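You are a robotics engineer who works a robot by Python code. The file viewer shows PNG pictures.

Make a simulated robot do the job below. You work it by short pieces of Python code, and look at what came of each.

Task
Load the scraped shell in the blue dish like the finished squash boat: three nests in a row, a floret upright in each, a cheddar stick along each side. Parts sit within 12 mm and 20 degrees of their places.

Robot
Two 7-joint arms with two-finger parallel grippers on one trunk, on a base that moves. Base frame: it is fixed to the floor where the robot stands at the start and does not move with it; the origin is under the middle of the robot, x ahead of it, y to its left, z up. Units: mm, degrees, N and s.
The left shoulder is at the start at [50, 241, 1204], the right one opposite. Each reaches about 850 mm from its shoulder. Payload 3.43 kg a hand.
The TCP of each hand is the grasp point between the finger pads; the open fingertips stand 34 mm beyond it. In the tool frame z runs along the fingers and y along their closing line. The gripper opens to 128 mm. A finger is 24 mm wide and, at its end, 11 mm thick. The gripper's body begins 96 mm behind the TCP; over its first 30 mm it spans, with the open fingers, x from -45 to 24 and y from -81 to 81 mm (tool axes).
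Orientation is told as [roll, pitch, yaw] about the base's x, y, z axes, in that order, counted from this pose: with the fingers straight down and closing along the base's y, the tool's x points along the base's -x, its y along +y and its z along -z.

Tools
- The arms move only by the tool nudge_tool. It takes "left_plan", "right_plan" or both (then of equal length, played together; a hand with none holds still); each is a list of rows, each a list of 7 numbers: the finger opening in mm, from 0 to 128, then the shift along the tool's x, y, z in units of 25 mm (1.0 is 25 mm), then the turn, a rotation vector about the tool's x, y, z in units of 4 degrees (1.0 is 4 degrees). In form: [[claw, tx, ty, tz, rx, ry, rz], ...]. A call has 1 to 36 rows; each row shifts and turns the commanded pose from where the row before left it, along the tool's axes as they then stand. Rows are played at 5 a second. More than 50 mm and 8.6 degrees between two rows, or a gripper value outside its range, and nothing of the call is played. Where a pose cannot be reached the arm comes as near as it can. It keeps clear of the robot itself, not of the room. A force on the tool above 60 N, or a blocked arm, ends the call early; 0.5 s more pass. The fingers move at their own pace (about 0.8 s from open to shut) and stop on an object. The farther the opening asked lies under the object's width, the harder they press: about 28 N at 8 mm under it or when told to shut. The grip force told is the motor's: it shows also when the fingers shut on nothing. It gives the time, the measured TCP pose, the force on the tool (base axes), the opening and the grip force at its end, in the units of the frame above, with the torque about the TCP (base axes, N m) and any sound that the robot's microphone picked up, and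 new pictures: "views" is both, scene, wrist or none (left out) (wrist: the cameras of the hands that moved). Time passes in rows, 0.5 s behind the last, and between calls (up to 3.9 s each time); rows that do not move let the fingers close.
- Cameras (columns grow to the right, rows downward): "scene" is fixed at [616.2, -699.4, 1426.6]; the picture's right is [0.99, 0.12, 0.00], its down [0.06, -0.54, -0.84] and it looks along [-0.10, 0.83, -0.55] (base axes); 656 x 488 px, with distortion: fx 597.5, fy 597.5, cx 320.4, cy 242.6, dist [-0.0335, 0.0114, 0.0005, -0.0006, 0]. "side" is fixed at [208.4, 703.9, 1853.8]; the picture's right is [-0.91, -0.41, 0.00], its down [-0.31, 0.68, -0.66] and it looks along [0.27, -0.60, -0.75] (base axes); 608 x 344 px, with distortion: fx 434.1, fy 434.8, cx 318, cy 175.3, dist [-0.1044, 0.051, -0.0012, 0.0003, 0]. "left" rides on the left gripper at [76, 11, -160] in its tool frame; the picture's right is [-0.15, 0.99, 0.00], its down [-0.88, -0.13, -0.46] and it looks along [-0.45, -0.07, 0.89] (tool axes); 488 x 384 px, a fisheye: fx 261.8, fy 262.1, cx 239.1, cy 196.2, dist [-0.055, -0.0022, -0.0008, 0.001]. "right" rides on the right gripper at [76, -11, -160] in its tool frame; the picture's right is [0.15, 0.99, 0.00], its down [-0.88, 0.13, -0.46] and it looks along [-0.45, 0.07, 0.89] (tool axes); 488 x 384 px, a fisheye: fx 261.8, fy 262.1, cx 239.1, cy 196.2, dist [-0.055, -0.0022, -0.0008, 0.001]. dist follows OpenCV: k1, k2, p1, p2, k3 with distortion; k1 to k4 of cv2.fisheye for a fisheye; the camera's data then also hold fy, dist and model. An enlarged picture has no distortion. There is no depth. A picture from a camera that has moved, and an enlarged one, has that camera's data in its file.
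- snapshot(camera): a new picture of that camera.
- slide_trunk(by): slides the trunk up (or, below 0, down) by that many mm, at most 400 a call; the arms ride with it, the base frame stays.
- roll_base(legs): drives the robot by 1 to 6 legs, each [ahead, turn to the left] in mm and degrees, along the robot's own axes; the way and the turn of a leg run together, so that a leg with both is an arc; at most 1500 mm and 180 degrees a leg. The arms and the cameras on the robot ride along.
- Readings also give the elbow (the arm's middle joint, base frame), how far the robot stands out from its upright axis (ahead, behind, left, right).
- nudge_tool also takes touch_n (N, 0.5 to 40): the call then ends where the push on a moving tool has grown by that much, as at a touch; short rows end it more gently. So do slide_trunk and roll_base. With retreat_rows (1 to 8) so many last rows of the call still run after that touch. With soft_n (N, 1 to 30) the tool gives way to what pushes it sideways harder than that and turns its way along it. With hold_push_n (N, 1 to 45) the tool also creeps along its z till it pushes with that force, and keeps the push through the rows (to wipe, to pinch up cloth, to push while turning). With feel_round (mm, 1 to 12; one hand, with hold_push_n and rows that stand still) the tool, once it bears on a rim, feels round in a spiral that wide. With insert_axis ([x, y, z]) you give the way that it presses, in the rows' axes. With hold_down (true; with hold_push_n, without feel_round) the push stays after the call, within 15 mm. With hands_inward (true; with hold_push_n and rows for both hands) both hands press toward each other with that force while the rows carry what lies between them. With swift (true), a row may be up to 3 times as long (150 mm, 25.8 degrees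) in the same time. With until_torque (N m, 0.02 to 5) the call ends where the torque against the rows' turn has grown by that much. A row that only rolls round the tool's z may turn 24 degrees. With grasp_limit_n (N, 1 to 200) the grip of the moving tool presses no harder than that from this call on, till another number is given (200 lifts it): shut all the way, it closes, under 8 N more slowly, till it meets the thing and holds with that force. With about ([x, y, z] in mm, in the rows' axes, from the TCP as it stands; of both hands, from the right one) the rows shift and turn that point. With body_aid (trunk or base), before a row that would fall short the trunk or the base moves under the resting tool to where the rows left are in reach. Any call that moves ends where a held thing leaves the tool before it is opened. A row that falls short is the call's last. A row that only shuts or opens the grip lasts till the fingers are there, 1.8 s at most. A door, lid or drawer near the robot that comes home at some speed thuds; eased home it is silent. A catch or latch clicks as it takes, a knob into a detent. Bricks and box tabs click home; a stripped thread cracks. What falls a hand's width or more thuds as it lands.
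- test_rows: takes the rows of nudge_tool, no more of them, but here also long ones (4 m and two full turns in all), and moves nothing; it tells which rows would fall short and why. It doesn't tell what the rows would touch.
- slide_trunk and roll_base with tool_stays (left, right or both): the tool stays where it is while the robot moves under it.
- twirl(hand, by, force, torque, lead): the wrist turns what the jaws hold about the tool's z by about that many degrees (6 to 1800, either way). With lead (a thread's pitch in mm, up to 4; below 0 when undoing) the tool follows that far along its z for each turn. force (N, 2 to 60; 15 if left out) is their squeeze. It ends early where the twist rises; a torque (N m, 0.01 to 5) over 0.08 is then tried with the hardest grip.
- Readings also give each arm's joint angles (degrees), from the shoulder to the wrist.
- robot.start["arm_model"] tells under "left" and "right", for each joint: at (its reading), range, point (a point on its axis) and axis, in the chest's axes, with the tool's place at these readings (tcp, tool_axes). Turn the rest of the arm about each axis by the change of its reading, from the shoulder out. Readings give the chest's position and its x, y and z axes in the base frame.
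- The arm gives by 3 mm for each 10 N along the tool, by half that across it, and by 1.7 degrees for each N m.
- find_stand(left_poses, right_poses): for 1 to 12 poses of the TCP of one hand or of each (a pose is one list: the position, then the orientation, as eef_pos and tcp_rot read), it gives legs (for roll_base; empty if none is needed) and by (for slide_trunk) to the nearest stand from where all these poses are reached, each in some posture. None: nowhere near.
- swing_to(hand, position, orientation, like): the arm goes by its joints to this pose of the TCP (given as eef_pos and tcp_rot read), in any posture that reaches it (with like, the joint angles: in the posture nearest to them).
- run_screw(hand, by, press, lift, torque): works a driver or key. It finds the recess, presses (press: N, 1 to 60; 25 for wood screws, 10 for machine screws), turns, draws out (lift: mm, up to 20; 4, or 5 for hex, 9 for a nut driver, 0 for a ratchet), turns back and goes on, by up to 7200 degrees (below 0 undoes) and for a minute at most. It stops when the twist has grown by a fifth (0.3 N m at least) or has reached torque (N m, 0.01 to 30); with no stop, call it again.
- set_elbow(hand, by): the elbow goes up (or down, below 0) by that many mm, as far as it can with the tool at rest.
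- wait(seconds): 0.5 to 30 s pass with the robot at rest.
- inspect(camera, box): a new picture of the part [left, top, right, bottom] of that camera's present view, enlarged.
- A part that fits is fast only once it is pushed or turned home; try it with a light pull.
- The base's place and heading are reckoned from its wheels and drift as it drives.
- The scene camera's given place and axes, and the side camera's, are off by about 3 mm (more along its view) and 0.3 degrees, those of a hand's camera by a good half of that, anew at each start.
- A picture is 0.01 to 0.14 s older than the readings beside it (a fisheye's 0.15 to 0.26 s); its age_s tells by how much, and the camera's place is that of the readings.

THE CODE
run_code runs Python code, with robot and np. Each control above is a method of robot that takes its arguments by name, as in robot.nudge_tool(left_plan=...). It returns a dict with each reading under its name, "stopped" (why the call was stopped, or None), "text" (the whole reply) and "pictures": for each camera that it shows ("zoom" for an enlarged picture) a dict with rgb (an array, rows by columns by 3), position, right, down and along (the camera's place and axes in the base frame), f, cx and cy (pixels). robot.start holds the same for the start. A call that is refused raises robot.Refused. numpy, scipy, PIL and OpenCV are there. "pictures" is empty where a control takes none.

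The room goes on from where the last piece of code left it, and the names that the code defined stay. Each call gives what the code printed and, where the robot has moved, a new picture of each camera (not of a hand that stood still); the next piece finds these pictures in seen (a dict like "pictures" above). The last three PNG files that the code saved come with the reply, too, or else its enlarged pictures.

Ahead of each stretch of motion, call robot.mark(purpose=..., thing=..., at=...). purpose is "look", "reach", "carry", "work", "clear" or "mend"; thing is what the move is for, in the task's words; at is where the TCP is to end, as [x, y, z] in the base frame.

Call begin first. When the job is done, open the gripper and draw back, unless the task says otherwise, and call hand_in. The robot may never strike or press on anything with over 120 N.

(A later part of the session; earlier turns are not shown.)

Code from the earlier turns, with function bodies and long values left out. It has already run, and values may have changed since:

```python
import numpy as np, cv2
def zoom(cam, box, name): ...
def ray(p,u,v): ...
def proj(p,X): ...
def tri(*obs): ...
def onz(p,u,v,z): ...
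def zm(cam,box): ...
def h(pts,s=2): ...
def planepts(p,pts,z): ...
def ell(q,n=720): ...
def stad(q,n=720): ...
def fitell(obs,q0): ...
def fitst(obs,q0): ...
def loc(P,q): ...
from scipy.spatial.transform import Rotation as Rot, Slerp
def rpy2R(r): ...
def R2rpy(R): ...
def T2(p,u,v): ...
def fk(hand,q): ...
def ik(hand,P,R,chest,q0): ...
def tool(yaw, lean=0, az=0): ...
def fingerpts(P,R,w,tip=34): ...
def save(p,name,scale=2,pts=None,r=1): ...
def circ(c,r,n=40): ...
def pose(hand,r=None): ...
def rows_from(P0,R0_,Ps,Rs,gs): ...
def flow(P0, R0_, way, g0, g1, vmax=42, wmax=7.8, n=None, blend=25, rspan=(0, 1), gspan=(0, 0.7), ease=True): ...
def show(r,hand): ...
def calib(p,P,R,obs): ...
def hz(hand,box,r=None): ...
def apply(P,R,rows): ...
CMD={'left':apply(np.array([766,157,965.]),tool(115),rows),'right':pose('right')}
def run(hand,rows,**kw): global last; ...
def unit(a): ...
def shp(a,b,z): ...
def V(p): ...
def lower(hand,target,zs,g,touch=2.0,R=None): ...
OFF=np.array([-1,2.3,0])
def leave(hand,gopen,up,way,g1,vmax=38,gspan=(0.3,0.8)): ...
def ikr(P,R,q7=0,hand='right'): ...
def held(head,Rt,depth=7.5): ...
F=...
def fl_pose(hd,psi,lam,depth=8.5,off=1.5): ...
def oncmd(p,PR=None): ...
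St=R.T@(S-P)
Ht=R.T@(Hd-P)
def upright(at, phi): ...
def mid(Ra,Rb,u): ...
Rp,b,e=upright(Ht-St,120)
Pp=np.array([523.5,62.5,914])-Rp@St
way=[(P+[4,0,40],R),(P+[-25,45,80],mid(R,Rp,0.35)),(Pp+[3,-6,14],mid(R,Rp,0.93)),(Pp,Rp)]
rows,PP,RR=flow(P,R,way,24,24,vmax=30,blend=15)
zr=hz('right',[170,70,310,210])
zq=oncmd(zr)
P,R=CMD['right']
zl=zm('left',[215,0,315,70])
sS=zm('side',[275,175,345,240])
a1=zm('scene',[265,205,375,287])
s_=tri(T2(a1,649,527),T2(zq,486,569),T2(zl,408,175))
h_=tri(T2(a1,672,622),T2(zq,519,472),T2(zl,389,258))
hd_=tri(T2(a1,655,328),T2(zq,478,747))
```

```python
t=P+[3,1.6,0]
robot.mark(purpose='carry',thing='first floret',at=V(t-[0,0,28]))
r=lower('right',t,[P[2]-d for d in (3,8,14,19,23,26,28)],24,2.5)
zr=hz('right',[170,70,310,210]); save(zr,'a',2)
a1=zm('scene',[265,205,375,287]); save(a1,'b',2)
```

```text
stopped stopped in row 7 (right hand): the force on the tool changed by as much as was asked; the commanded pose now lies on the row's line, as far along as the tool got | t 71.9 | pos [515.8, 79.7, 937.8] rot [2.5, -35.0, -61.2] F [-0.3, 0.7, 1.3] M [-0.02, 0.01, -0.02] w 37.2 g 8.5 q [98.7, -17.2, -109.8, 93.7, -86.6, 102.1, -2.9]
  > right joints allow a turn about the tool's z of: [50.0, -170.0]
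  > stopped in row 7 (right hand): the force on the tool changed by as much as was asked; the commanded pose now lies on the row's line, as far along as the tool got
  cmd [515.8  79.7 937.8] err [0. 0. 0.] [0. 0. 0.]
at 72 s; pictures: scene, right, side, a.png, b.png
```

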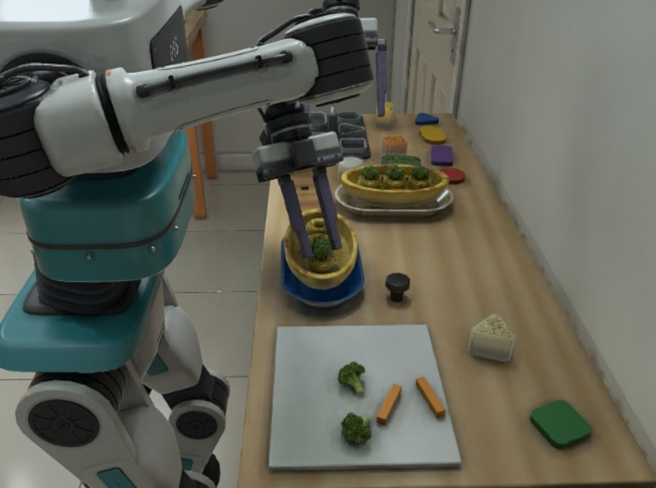

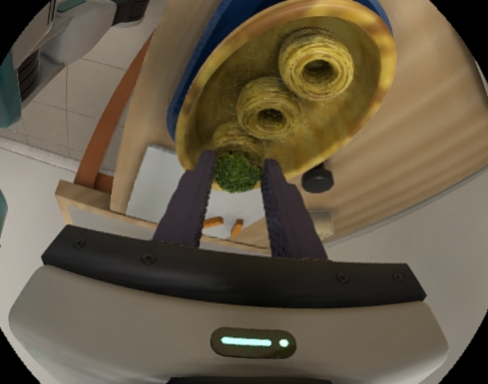

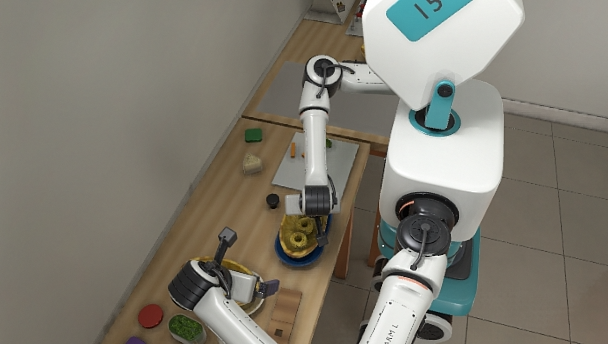

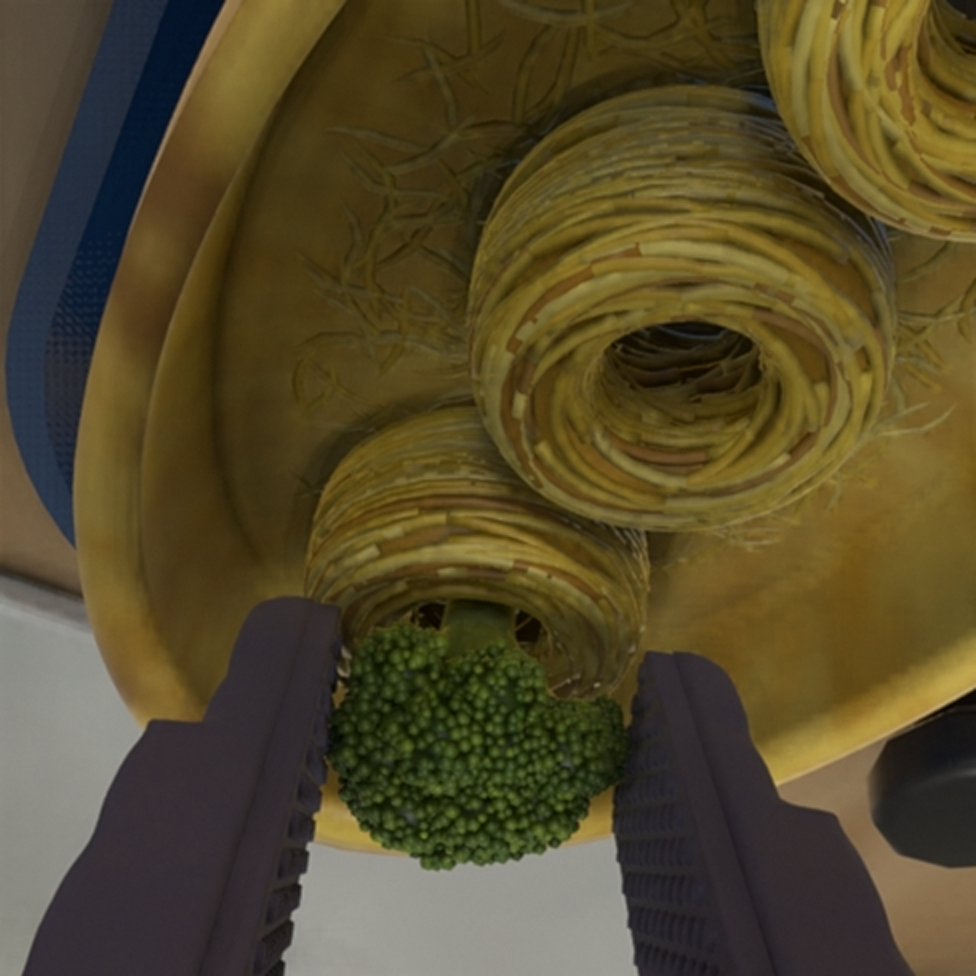

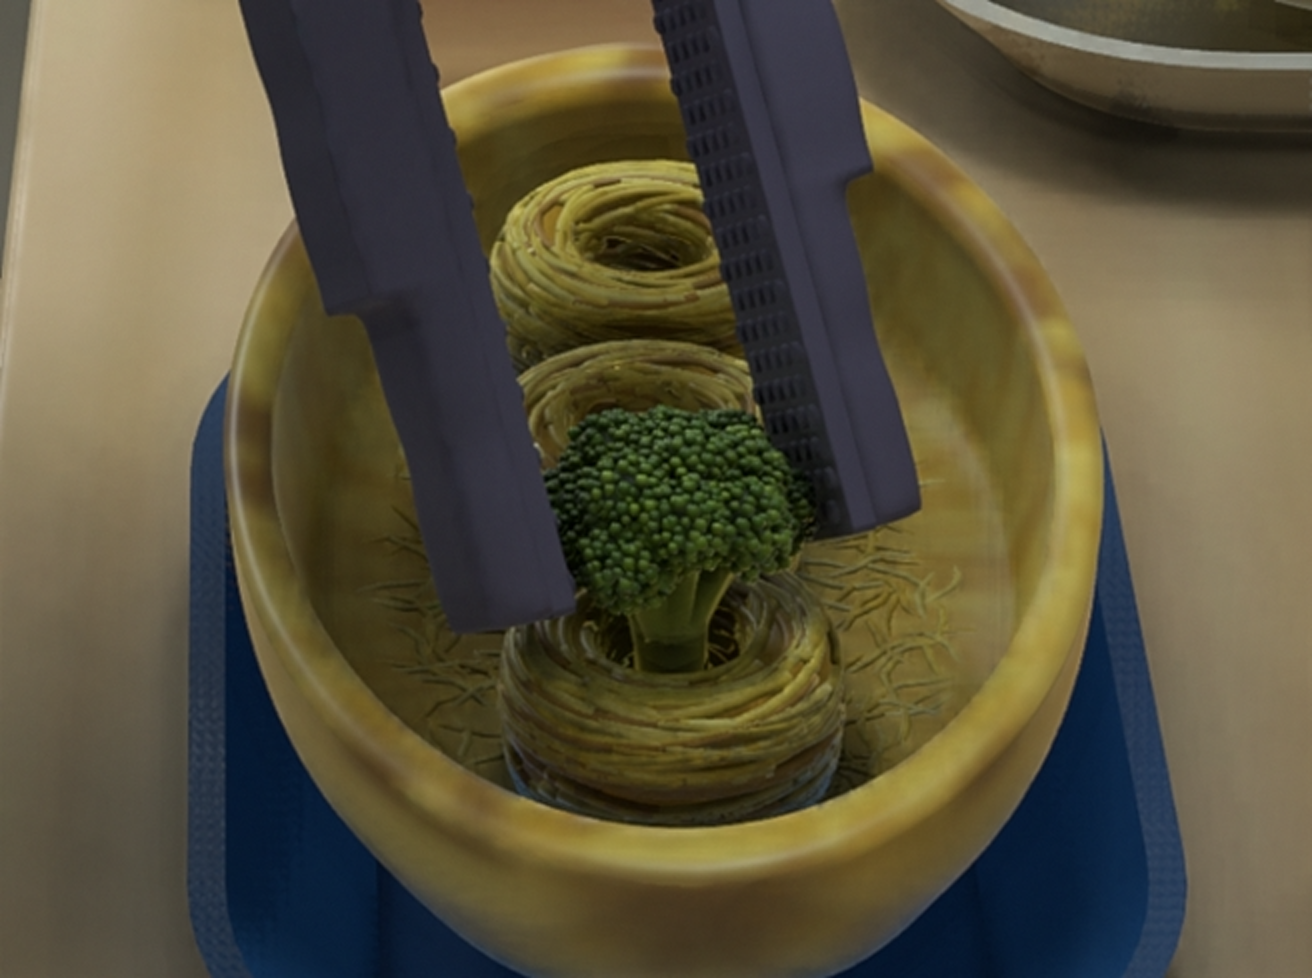

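```python
P0,Rc=CMD['right']
G,Rg=fl_pose(F['f3'][0]+[-1,0,0],-121.3,35); G=G+[0,0,0.5]; H=G-Rg[:,2]*42
up=-Rc[:,2]*18+[0,0,18]
rows=leave('right',50,up,[(P0+[4,-10,55],mid(Rc,Rg,0.12)),(H+[0,10,25],mid(Rc,Rg,0.9)),(H,Rg)],56,vmax=34)
print(len(rows),robot.test_rows(right_plan=rows+[[56,0,0,1.7,0,0,0]])['text'])
robot.mark(purpose='clear',thing='first floret',at=V(P0+up))
run('right',rows[:1])
robot.mark(purpose='reach',thing='second floret',at=V(G))
run('right',rows[1:])
zr=hz('right',[160,80,320,240]); zq=oncmd(zr)
save(zq,'a',2,[(np.array([F['f3'][0],np.array([615.1,-209.9,853.3])+OFF]),(255,0,0))],3)
sS=zm('side',[275,175,345,240]); save(sS,'b',2)
zl=zm('left',[215,0,315,70]); save(zl,'c',2)
```

```text
16 every row is in reach
stopped None | t 72.4 | pos [515.9, 79.7, 937.8] rot [2.5, -35.0, -61.2] F [-0.7, -0.8, -0.2] M [0.04, 0.0, -0.03] w 50.3 g 0.1 q [98.8, -17.2, -109.8, 93.7, -86.6, 102.1, -2.9]
  > right joints allow a turn about the tool's z of: [50.0, -170.0]
  cmd [517.8  78.5 937.8] err [-1.9  1.2  0. ] [0.1 0.3 0.2]
stopped None | t 75.9 | pos [578.5, -263.6, 916.9] rot [-0.1, 35.2, -121.2] F [0.5, -1.6, -0.3] M [-0.03, 0.03, -0.02] w 55.7 g 0.0 q [101.0, 106.2, -120.1, 129.2, -85.3, 46.2, -34.8]
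  > right joints allow a turn about the tool's z of: [200.0, -130.0]
  cmd [ 579.4 -263.   919.9] err [-0.9 -0.6 -3. ] [ 0.2 -0.   0.2]
at 76 s; pictures: scene, right, side, a.png, b.png, c.png
```

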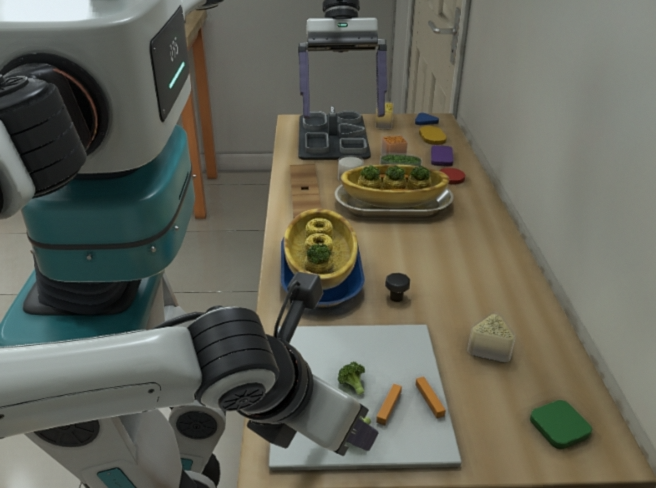

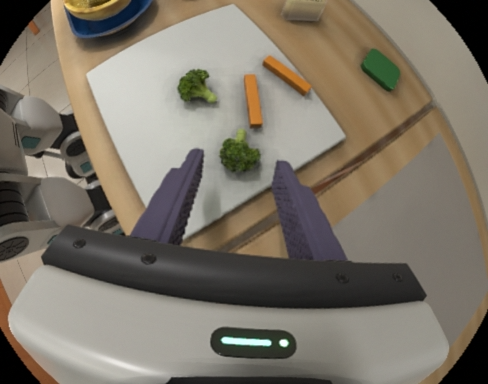

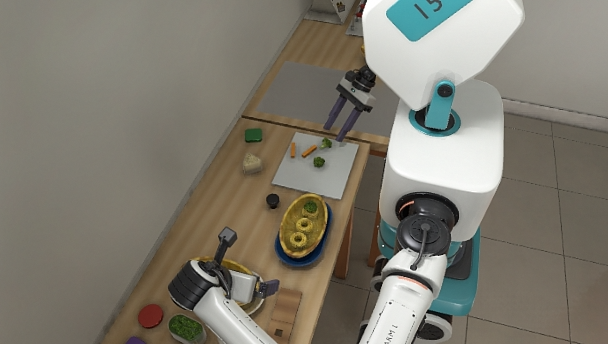

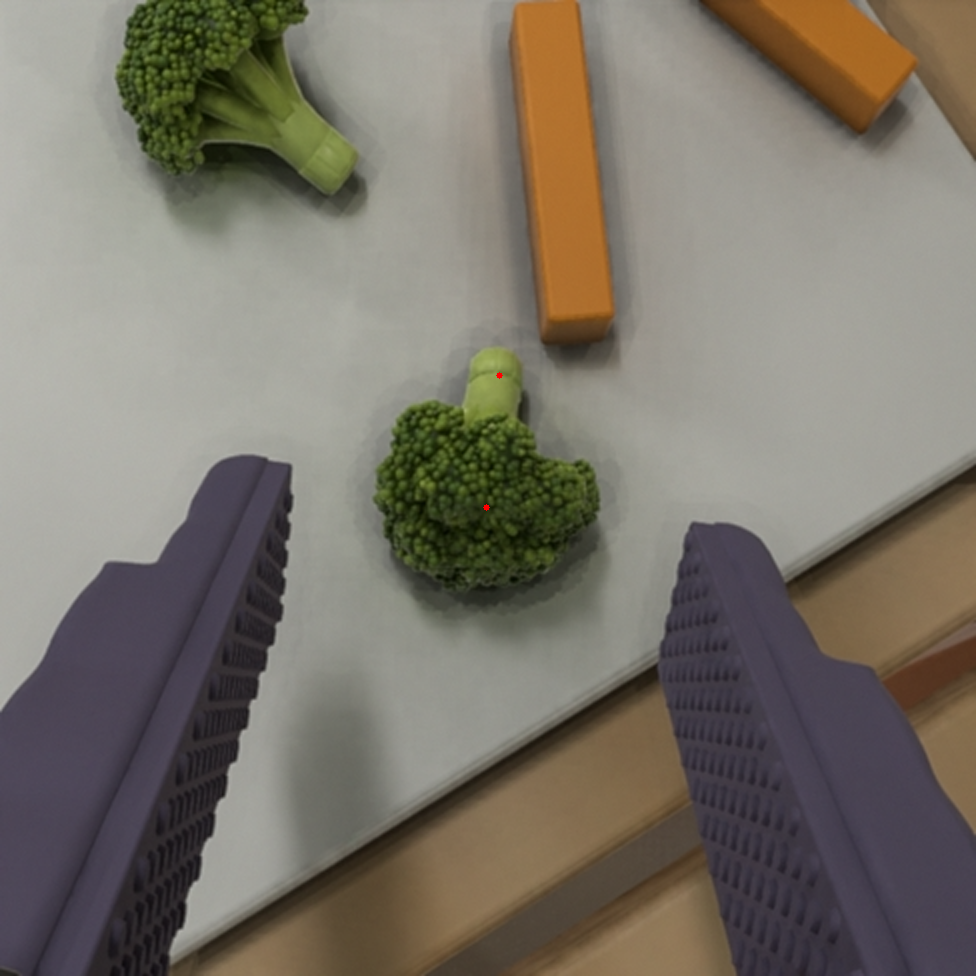

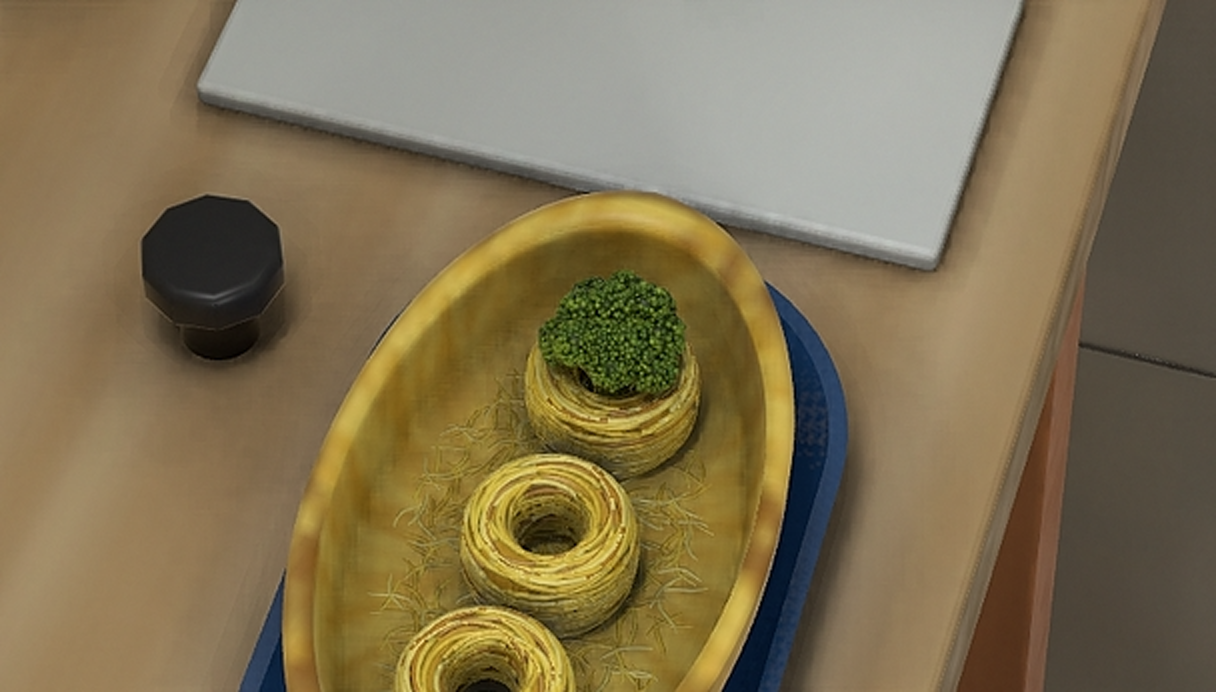

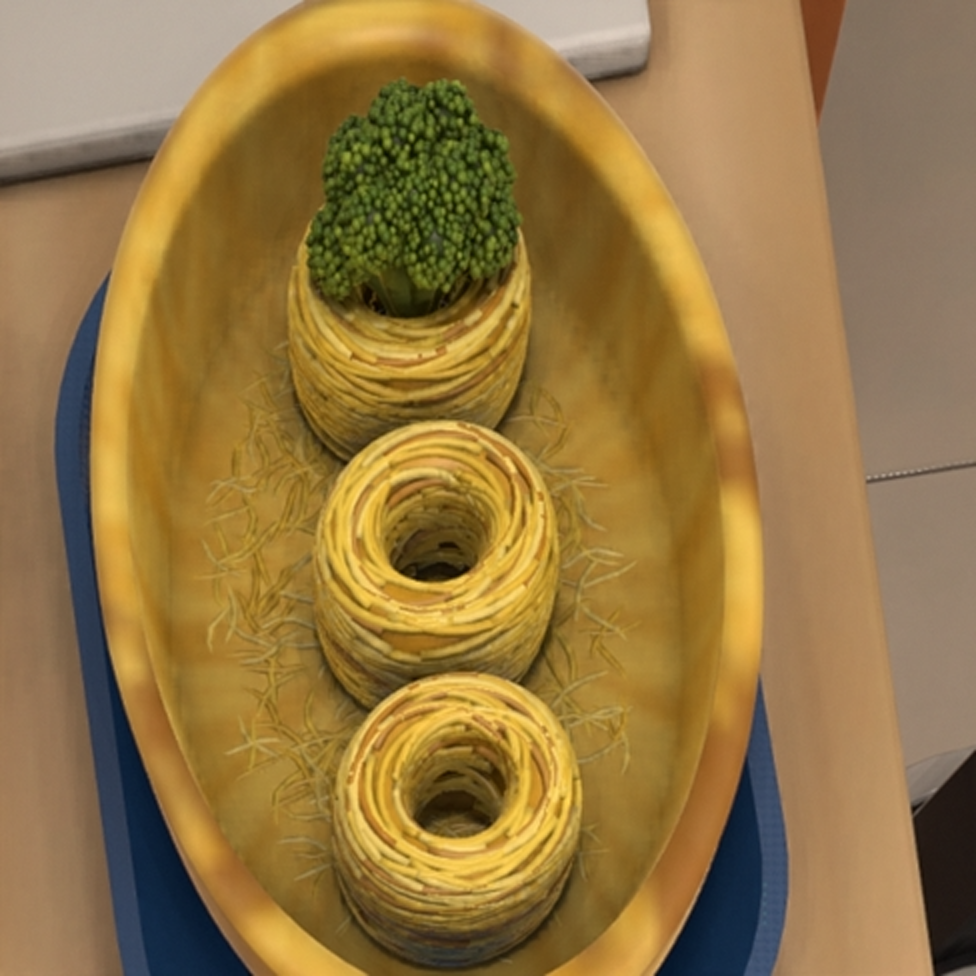

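```python
P,R=CMD['right']
G1=P+R@np.array([1.0,0,40.5])
rows=flow(P,R,[(G1,R)],56,56,vmax=12)[0]
robot.mark(purpose='reach',thing='second floret',at=V(G1))
r=run('right',rows,touch_n=4)
if not r['stopped']:
    run('right',[[24,0,0,0,0,0,0]],grasp_limit_n=10)
zr=hz('right',[160,80,320,240]); zq=oncmd(zr); P,R=CMD['right']
save(zq,'a',2,[(np.array([P+R@St,P+R@Ht]),(255,0,0))],3)
a1=zm('scene',[265,200,375,282]); save(a1,'b',2)
```

```text
stopped None | t 77.9 | pos [592.4, -242.5, 884.5] rot [-0.1, 35.0, -121.1] F [0.6, 0.9, 0.1] M [0.03, 0.02, 0.01] w 55.7 g 0.0 q [97.8, 98.0, -124.9, 126.7, -90.6, 36.9, -29.1]
  > right joints allow a turn about the tool's z of: [200.0, -140.0]
  cmd [ 591.9 -242.5  887.3] err [ 0.5 -0.  -2.8] [0.  0.1 0.3]
stopped None | t 79.9 | pos [592.6, -242.4, 884.5] rot [-0.1, 35.0, -121.2] F [0.5, 0.6, -0.4] M [0.05, 0.0, 0.02] w 37.1 g 8.6 q [97.7, 97.9, -124.9, 126.8, -90.8, 36.8, -28.7]
  > right joints allow a turn about the tool's z of: [200.0, -140.0]
  cmd [ 591.9 -242.5  887.3] err [ 0.7  0.1 -2.8] [0.  0.1 0.2]
at 80 s; pictures: scene, right, side, a.png, b.png
```

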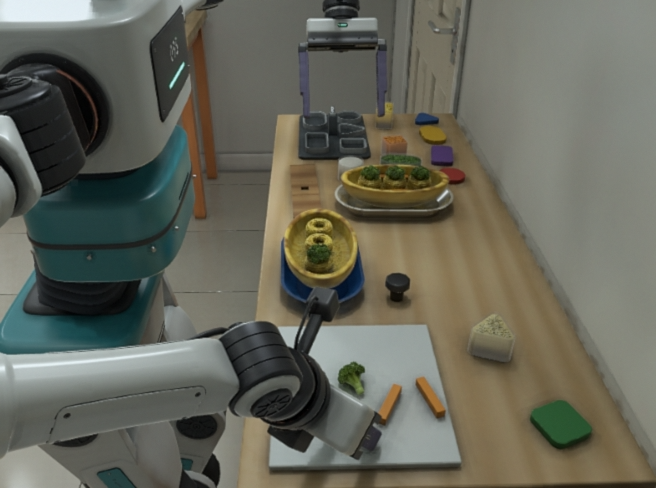

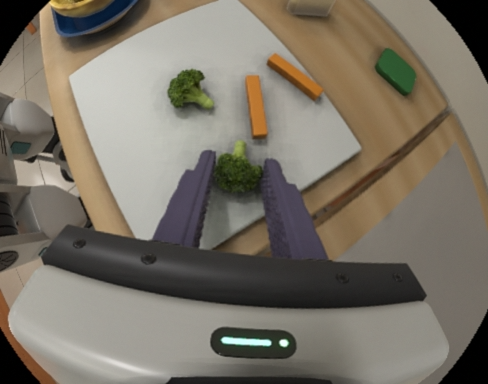

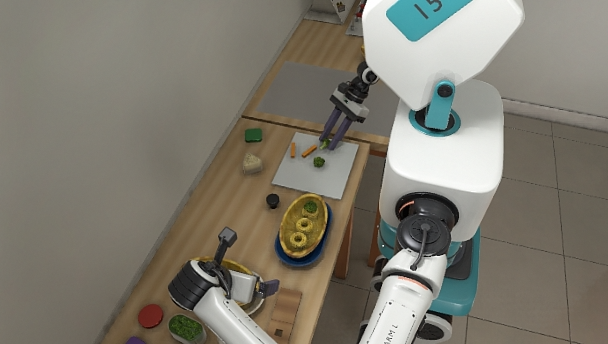

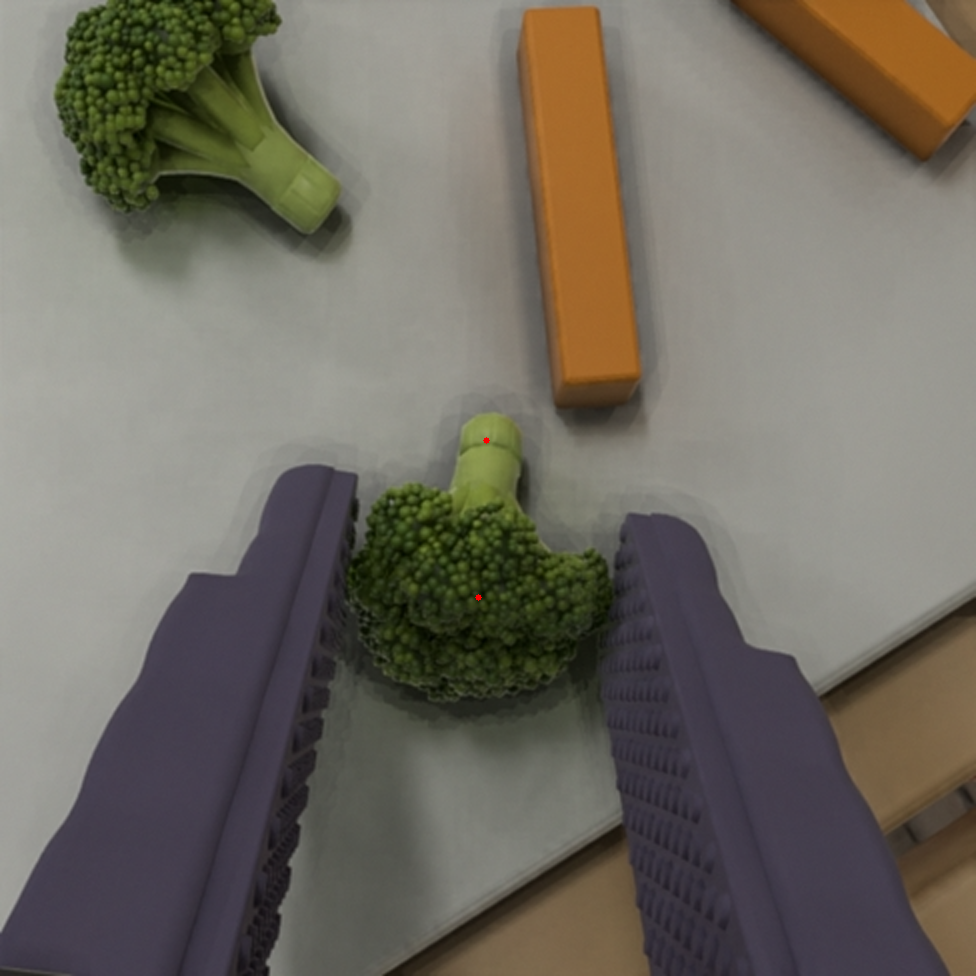

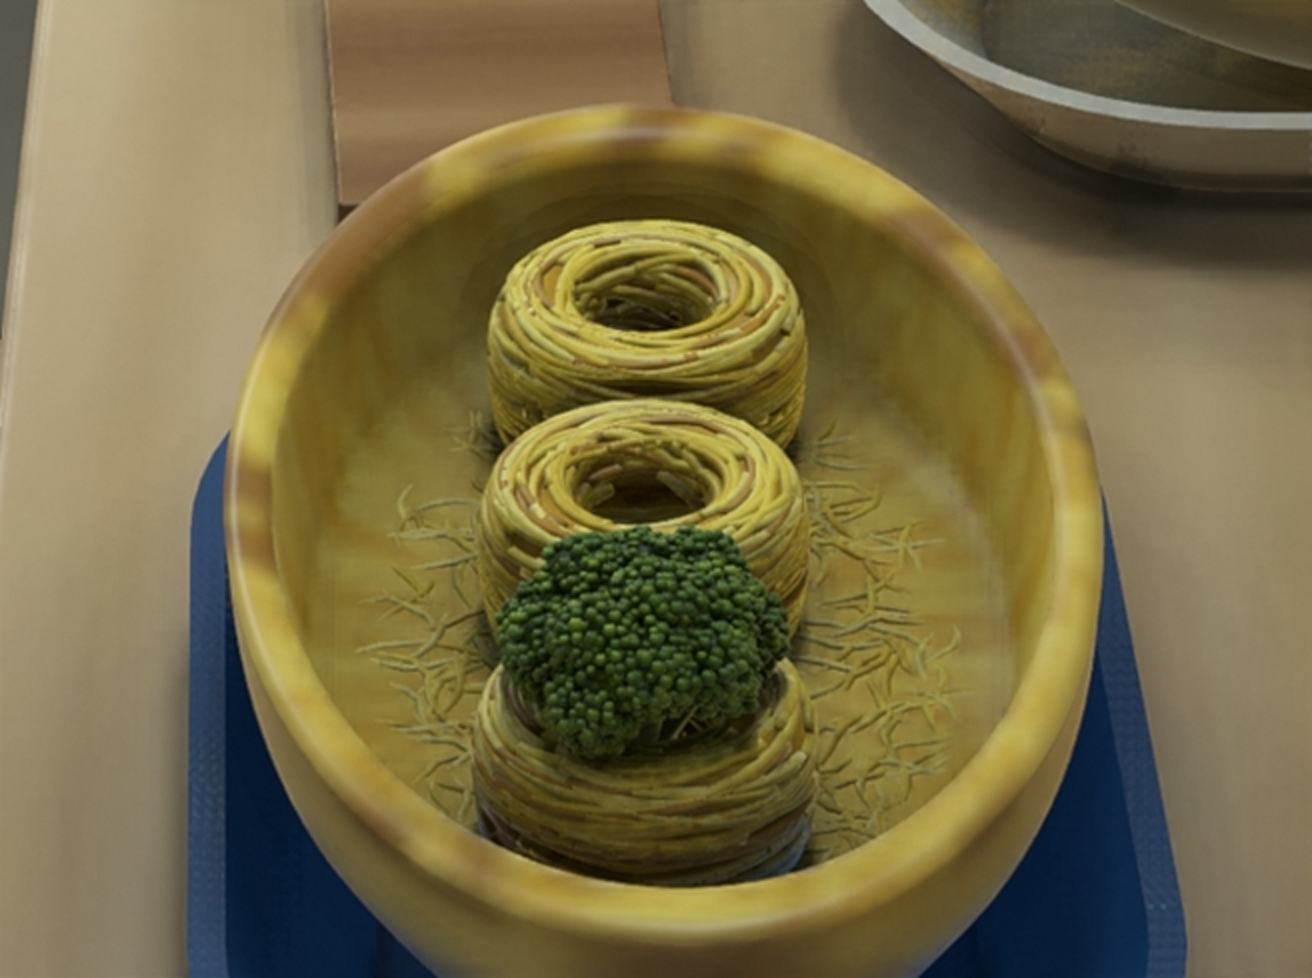

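```python
CMD['right']=(CMD['right'][0]+[0,0,-1.5],CMD['right'][1]); P,R=CMD['right']
St2=St+[0.7,0.7,0]; Ht2=Ht+[0.4,0.2,0]
Rp,b,e=upright(Ht2-St2,5); Pp=np.array([508,164.3,914])-Rp@St2
way=[(P+[-3,-3,40],R),(P+[-10,90,85],mid(R,Rp,0.3)),(Pp+[12,-35,28],mid(R,Rp,0.9)),(Pp+[0,-2,12],Rp),(Pp,Rp)]
rows,PP,RR=flow(P,R,way,24,24,vmax=34,blend=15)
dn=rows_from(Pp,Rp,[Pp-[0,0,30]],[Rp],[24])
t=robot.test_rows(right_plan=rows+dn); print(b,e,Pp,len(rows),t['text'])
print(np.array([p+r@St2 for p,r in zip(PP,RR)]))
if 'every row' in t['text']:
    robot.mark(purpose='carry',thing='second floret',at=V(Pp-[0,0,25]))
    run('right',rows)
    zr=hz('right',[170,70,310,210]); zq=oncmd(zr)
    P,R=CMD['right']
    save(zq,'a',2,[(np.array([P+R@St2,P+R@Ht2]),(255,0,0)),(circ([508,164.3,898.5],9),(0,0,255))],2)
    zl=zm('left',[215,10,315,90]); save(zl,'b',2)
    a1=zm('scene',[265,180,375,262]); save(a1,'c',2)
```

```text
35.759189100454655 1.22979739390981 [524.6 165.9 964.3] 16 every row is in reach
[[ 611.6 -207.5  871.4]
 [ 609.  -200.8  896.4]
 [ 606.  -177.1  905.9]
 [ 602.3 -153.4  915.6]
 [ 597.8 -129.8  924.6]
 [ 590.8 -100.6  926.3]
 [ 583.   -70.4  927. ]
 [ 574.8  -40.2  928. ]
 [ 566.7  -10.6  929.3]
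 [ 558.1   19.9  931. ]
 [ 549.2   50.5  933.1]
 [ 540.3   81.3  935.6]
 [ 531.4  111.6  938.4]
 [ 520.   141.2  935.8]
 [ 509.6  160.2  923.2]
 [ 508.   164.3  914. ]]
stopped None | t 83.6 | pos [525.0, 166.4, 962.8] rot [1.3, -35.9, -175.4] F [-0.5, -1.0, -0.6] M [0.0, -0.01, 0.0] w 37.0 g 7.8 q [90.5, -10.8, -102.9, 56.4, -49.3, 94.0, 67.9]
  > right joints allow a turn about the tool's z of: [110.0, -240.0]
  cmd [524.6 165.9 964.3] err [ 0.4  0.5 -1.5] [0.2 0.2 0.4]
at 84 s; pictures: scene, right, side, a.png, b.png, c.png
```

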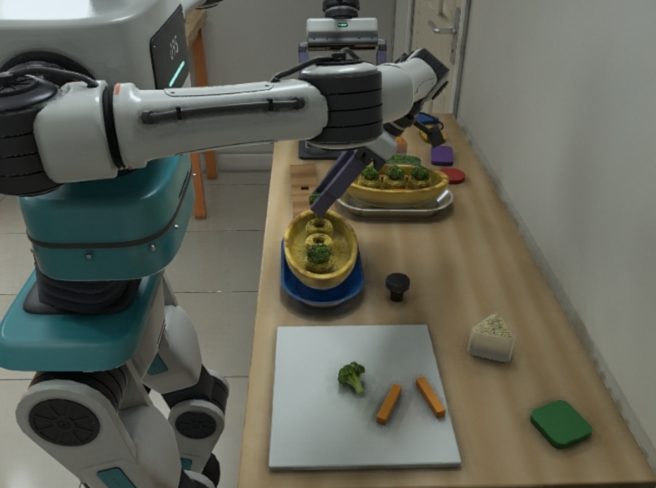

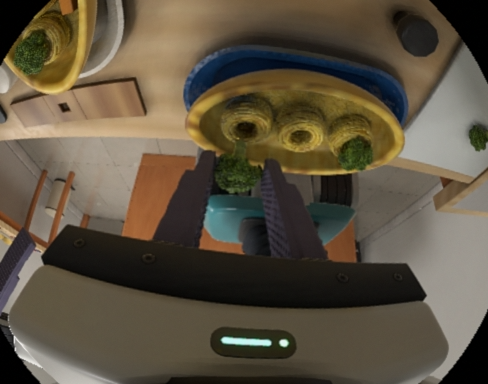

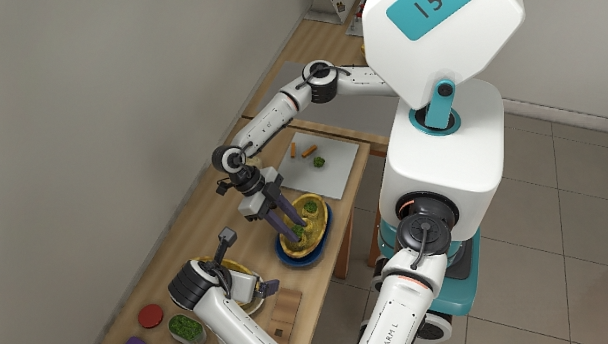

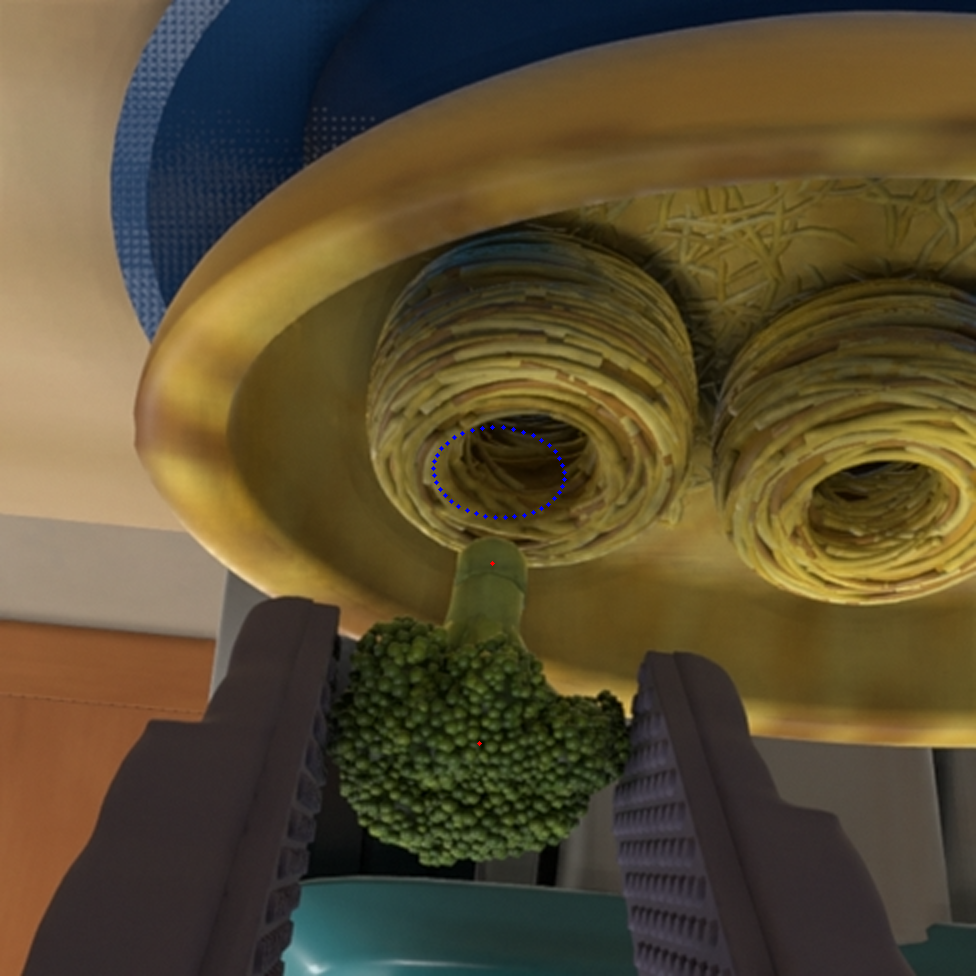

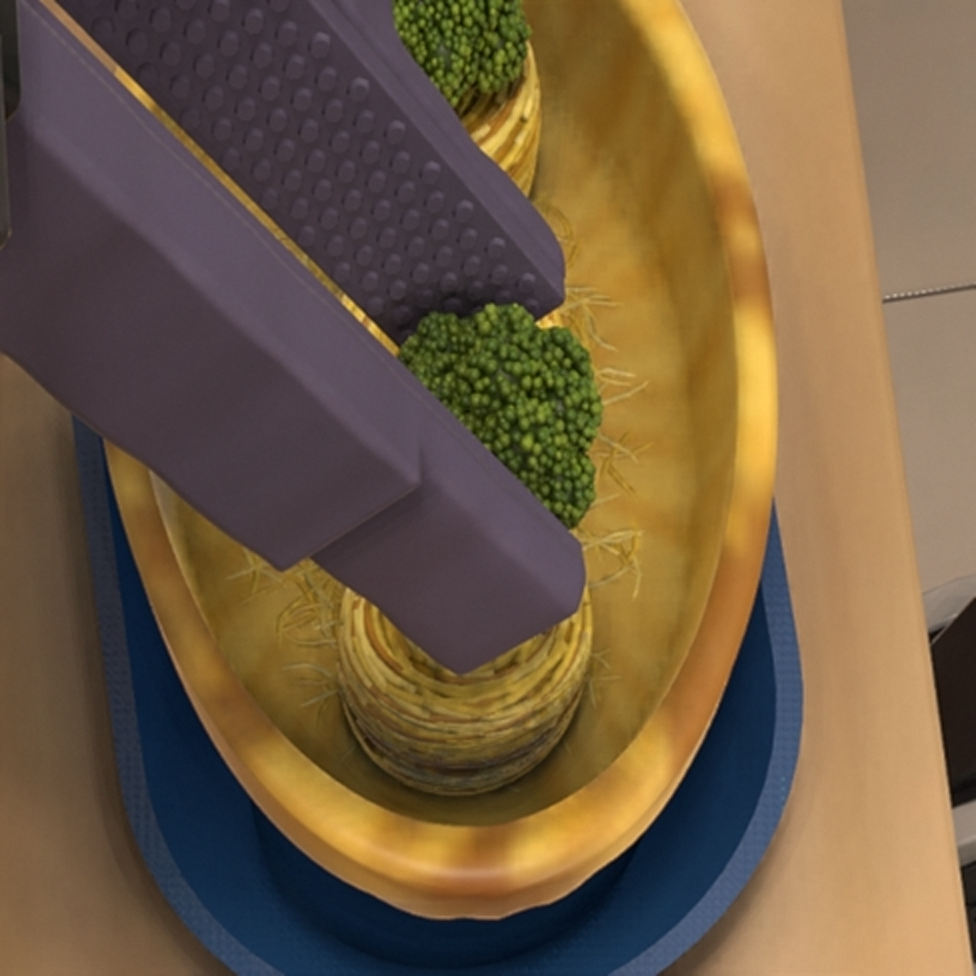

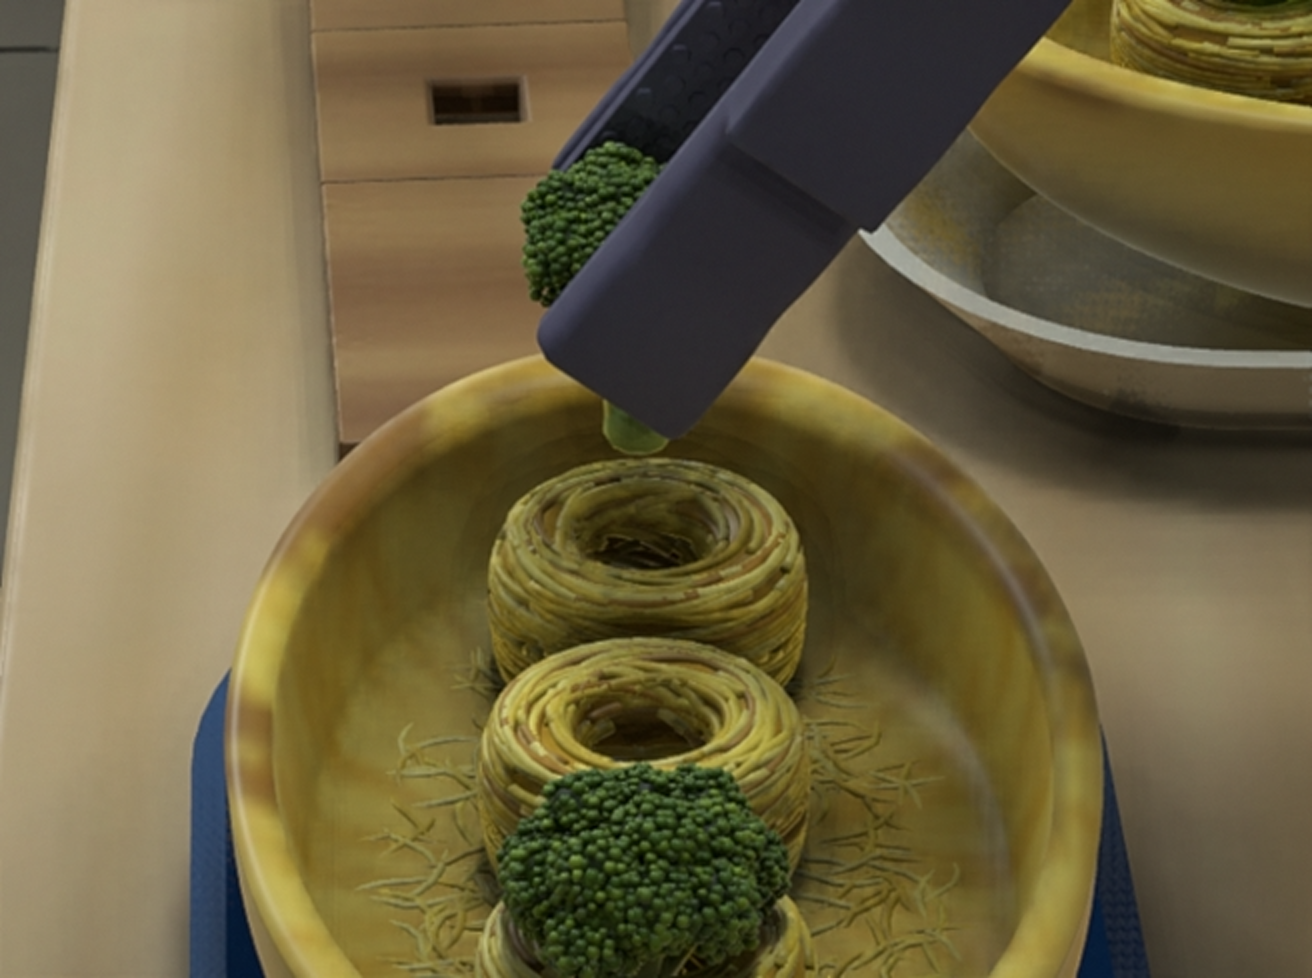

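```python
s_=tri(T2(a1,636,434),T2(zq,492,564)); h_=tri(T2(a1,647,526),T2(zq,530,470))
print(s_,h_,h_[0]-s_[0]); print(onz(*T2(zq,530,470),898.5),P+R@St2)
```

```text
(array([508.9, 163.9, 913.2]), [1.3, 1.3]) (array([511.4, 160.4, 899.3]), [0.4, 0.4]) [  2.5  -3.5 -13.9]
[510.  160.3 898.5] [508.  164.3 914. ]
at 84 s; pictures: none, as the robot has not moved
```

```python
t=P+[2.0,-3.7,0]
robot.mark(purpose='carry',thing='second floret',at=V(t-[0,0,23]))
r=lower('right',t,[P[2]-d for d in (3,8,14,18,21,23)],24,2.5)
zr=hz('right',[170,70,310,210]); save(zr,'a',2)
a1=zm('scene',[265,180,375,262]); save(a1,'b',2)
```

```text
stopped None | t 85.1 | pos [526.6, 161.8, 941.6] rot [1.6, -35.9, -175.9] F [-0.6, 0.3, 0.0] M [0.03, -0.01, 0.0] w 37.0 g 8.1 q [88.5, -10.1, -104.2, 56.6, -50.5, 92.3, 67.0]
  > right joints allow a turn about the tool's z of: [110.0, -240.0]
  cmd [526.6 162.2 941.3] err [-0.  -0.4  0.3] [-0.1  0.1  0. ]
at 85 s; pictures: scene, right, side, a.png, b.png
```

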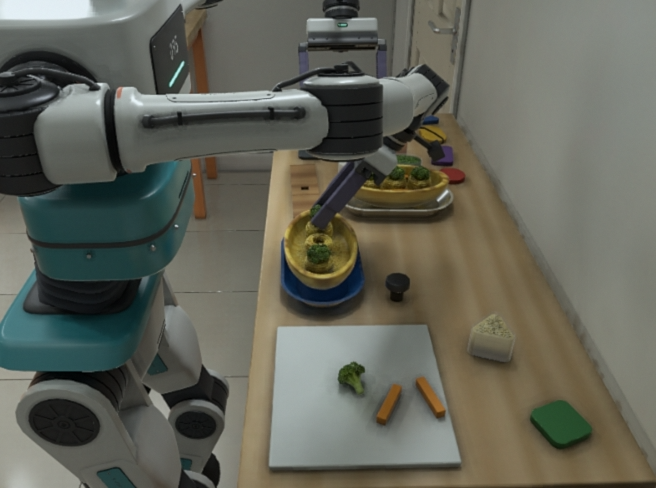

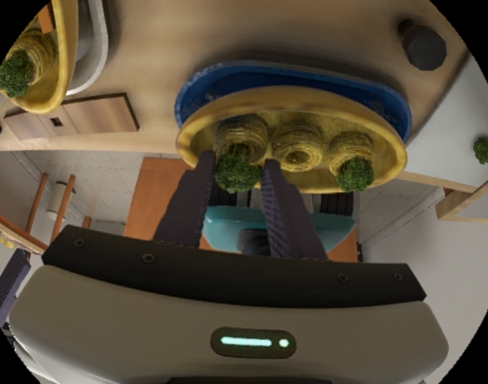

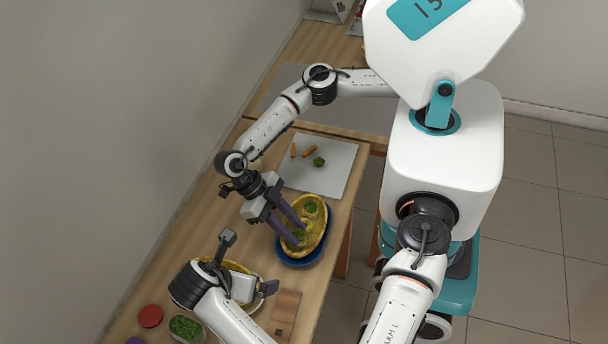

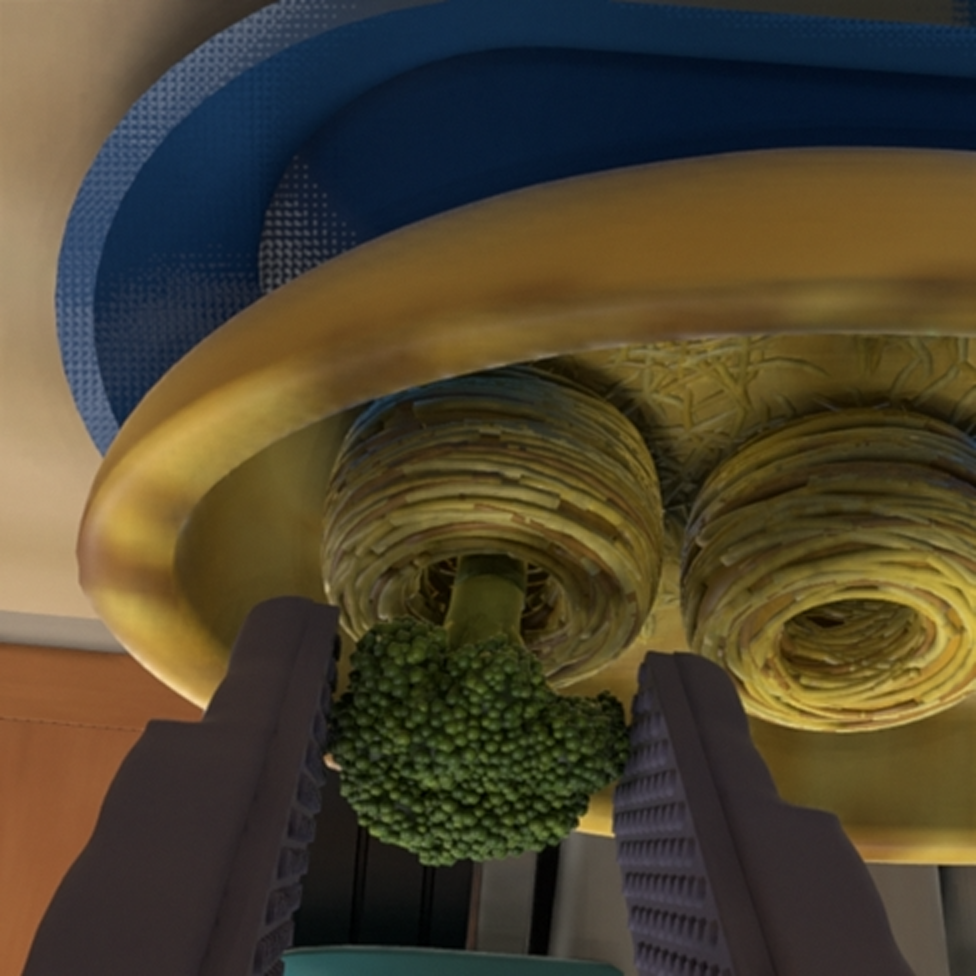

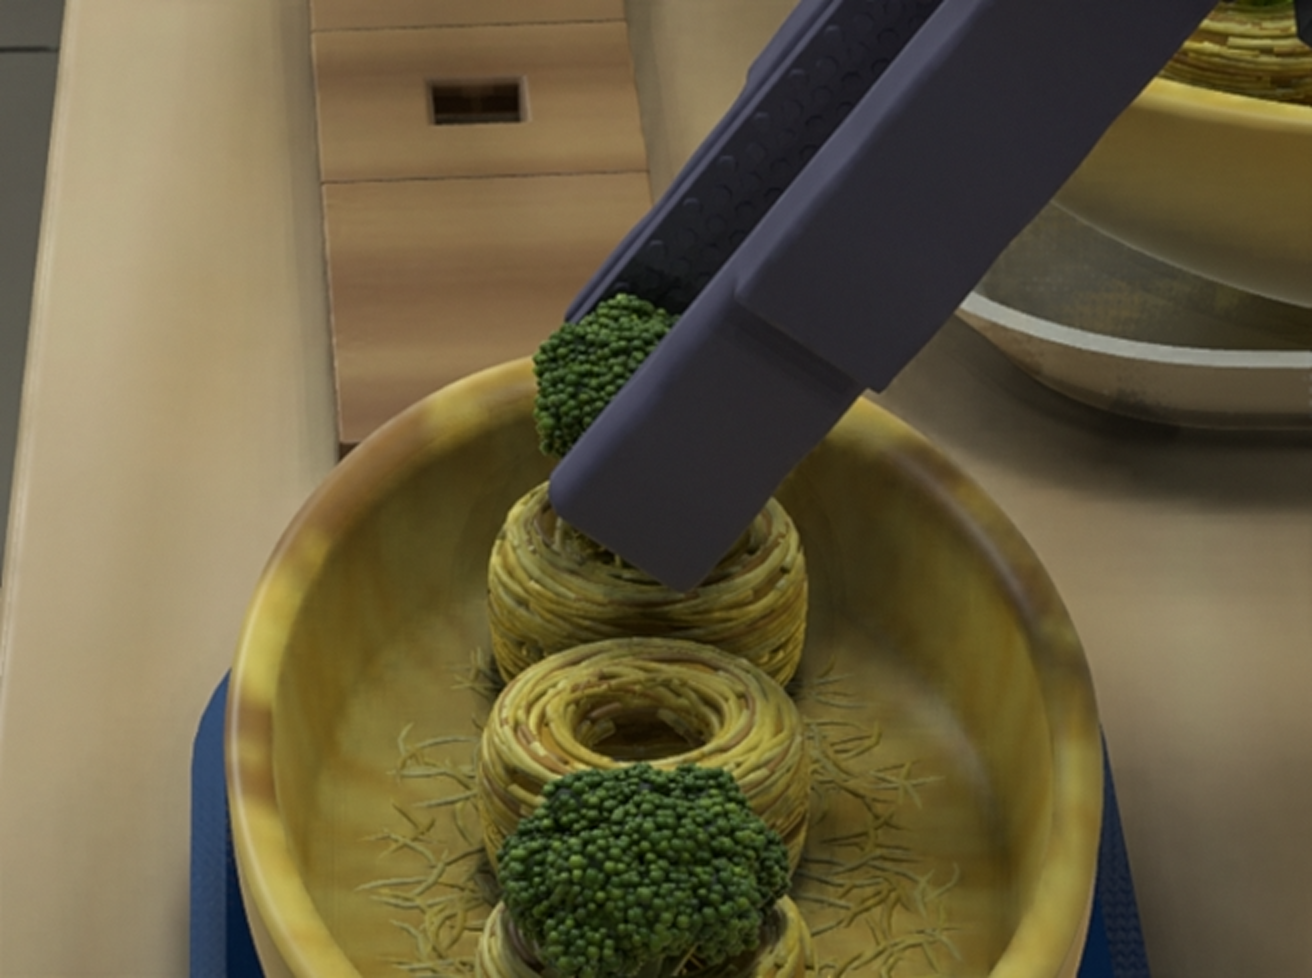

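```python
P0,Rc=CMD['right']
dn=rows_from(P0,Rc,[P0-[0,0,2]],[Rc],[24]); P0=P0-[0,0,2]
G,Rg=fl_pose(F['f2'][0],124.8,35); G=G+[0,0,0.0]; H=G-Rg[:,2]*42
up=-Rc[:,2]*18+[0,0,18]
rows=flow(P0,Rc,[(P0+up,Rc),(P0+[30,-35,50],mid(Rc,Rg,0.15)),(H+[0,22,30],mid(Rc,Rg,0.9)),(H,Rg)],50,56,vmax=34,blend=14,gspan=(0.3,0.8))
print(np.array([fingerpts(p,r,50).min(0) for p,r in zip(rows[1],rows[2])]))
rows=rows[0]; op=[[50,0,0,0,0,0,0]]
t=robot.test_rows(right_plan=dn+op+rows+[[56,0,0,1.7,0,0,0]]); print(len(rows),t['text'])
if 'every row' in t['text']:
    robot.mark(purpose='clear',thing='second floret',at=V(P0+up))
    run('right',dn+op)
    robot.mark(purpose='reach',thing='third floret',at=V(G))
    run('right',rows)
    zr=hz('right',[160,80,320,240]); zq=oncmd(zr)
    save(zq,'a',2,[(np.array([F['f2'][0],np.array([604.8,-165.3,852])+OFF]),(255,0,0))],3)
    zl=zm('left',[215,0,315,80]); save(zl,'c',2)
```

```text
[[ 499.7  124.   921.5]
 [ 512.9  114.3  940.3]
 [ 526.3   92.9  947.7]
 [ 529.2   68.6  945.4]
 [ 529.9   42.8  940. ]
 [ 530.8   17.6  935.5]
 [ 531.9   -7.4  931.8]
 [ 533.2  -32.4  927.1]
 [ 534.8  -57.3  922.2]
 [ 536.5  -82.1  918. ]
 [ 538.5 -107.2  914.5]
 [ 540.5 -131.1  909.4]
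 [ 541.5 -146.5  893.2]
 [ 542.  -153.2  884.9]]
14 every row is in reach
stopped None | t 85.8 | pos [527.5, 161.8, 941.3] rot [1.4, -35.9, -176.0] F [0.7, 0.3, -0.2] M [0.01, -0.02, -0.01] w 50.0 g 0.0 q [88.3, -10.1, -104.3, 56.5, -50.7, 92.2, 66.9]
  > right joints allow a turn about the tool's z of: [110.0, -240.0]
  cmd [526.6 162.2 939.3] err [ 0.9 -0.4  2. ] [ 0.1  0.2 -0.2]
stopped None | t 89.1 | pos [568.0, -108.3, 918.7] rot [-0.2, 34.9, 124.9] F [0.5, -0.5, -0.1] M [-0.01, -0.01, -0.01] w 56.6 g 0.1 q [131.2, -12.4, -145.7, 124.9, -80.5, 53.6, 172.8]
  > right joints allow a turn about the tool's z of: [0.0, -340.0]
  cmd [ 566.  -108.6  919.7] err [ 2.   0.3 -1. ] [ 0.2 -0.1  0.2]
at 89 s; pictures: scene, right, side, a.png, c.png
```

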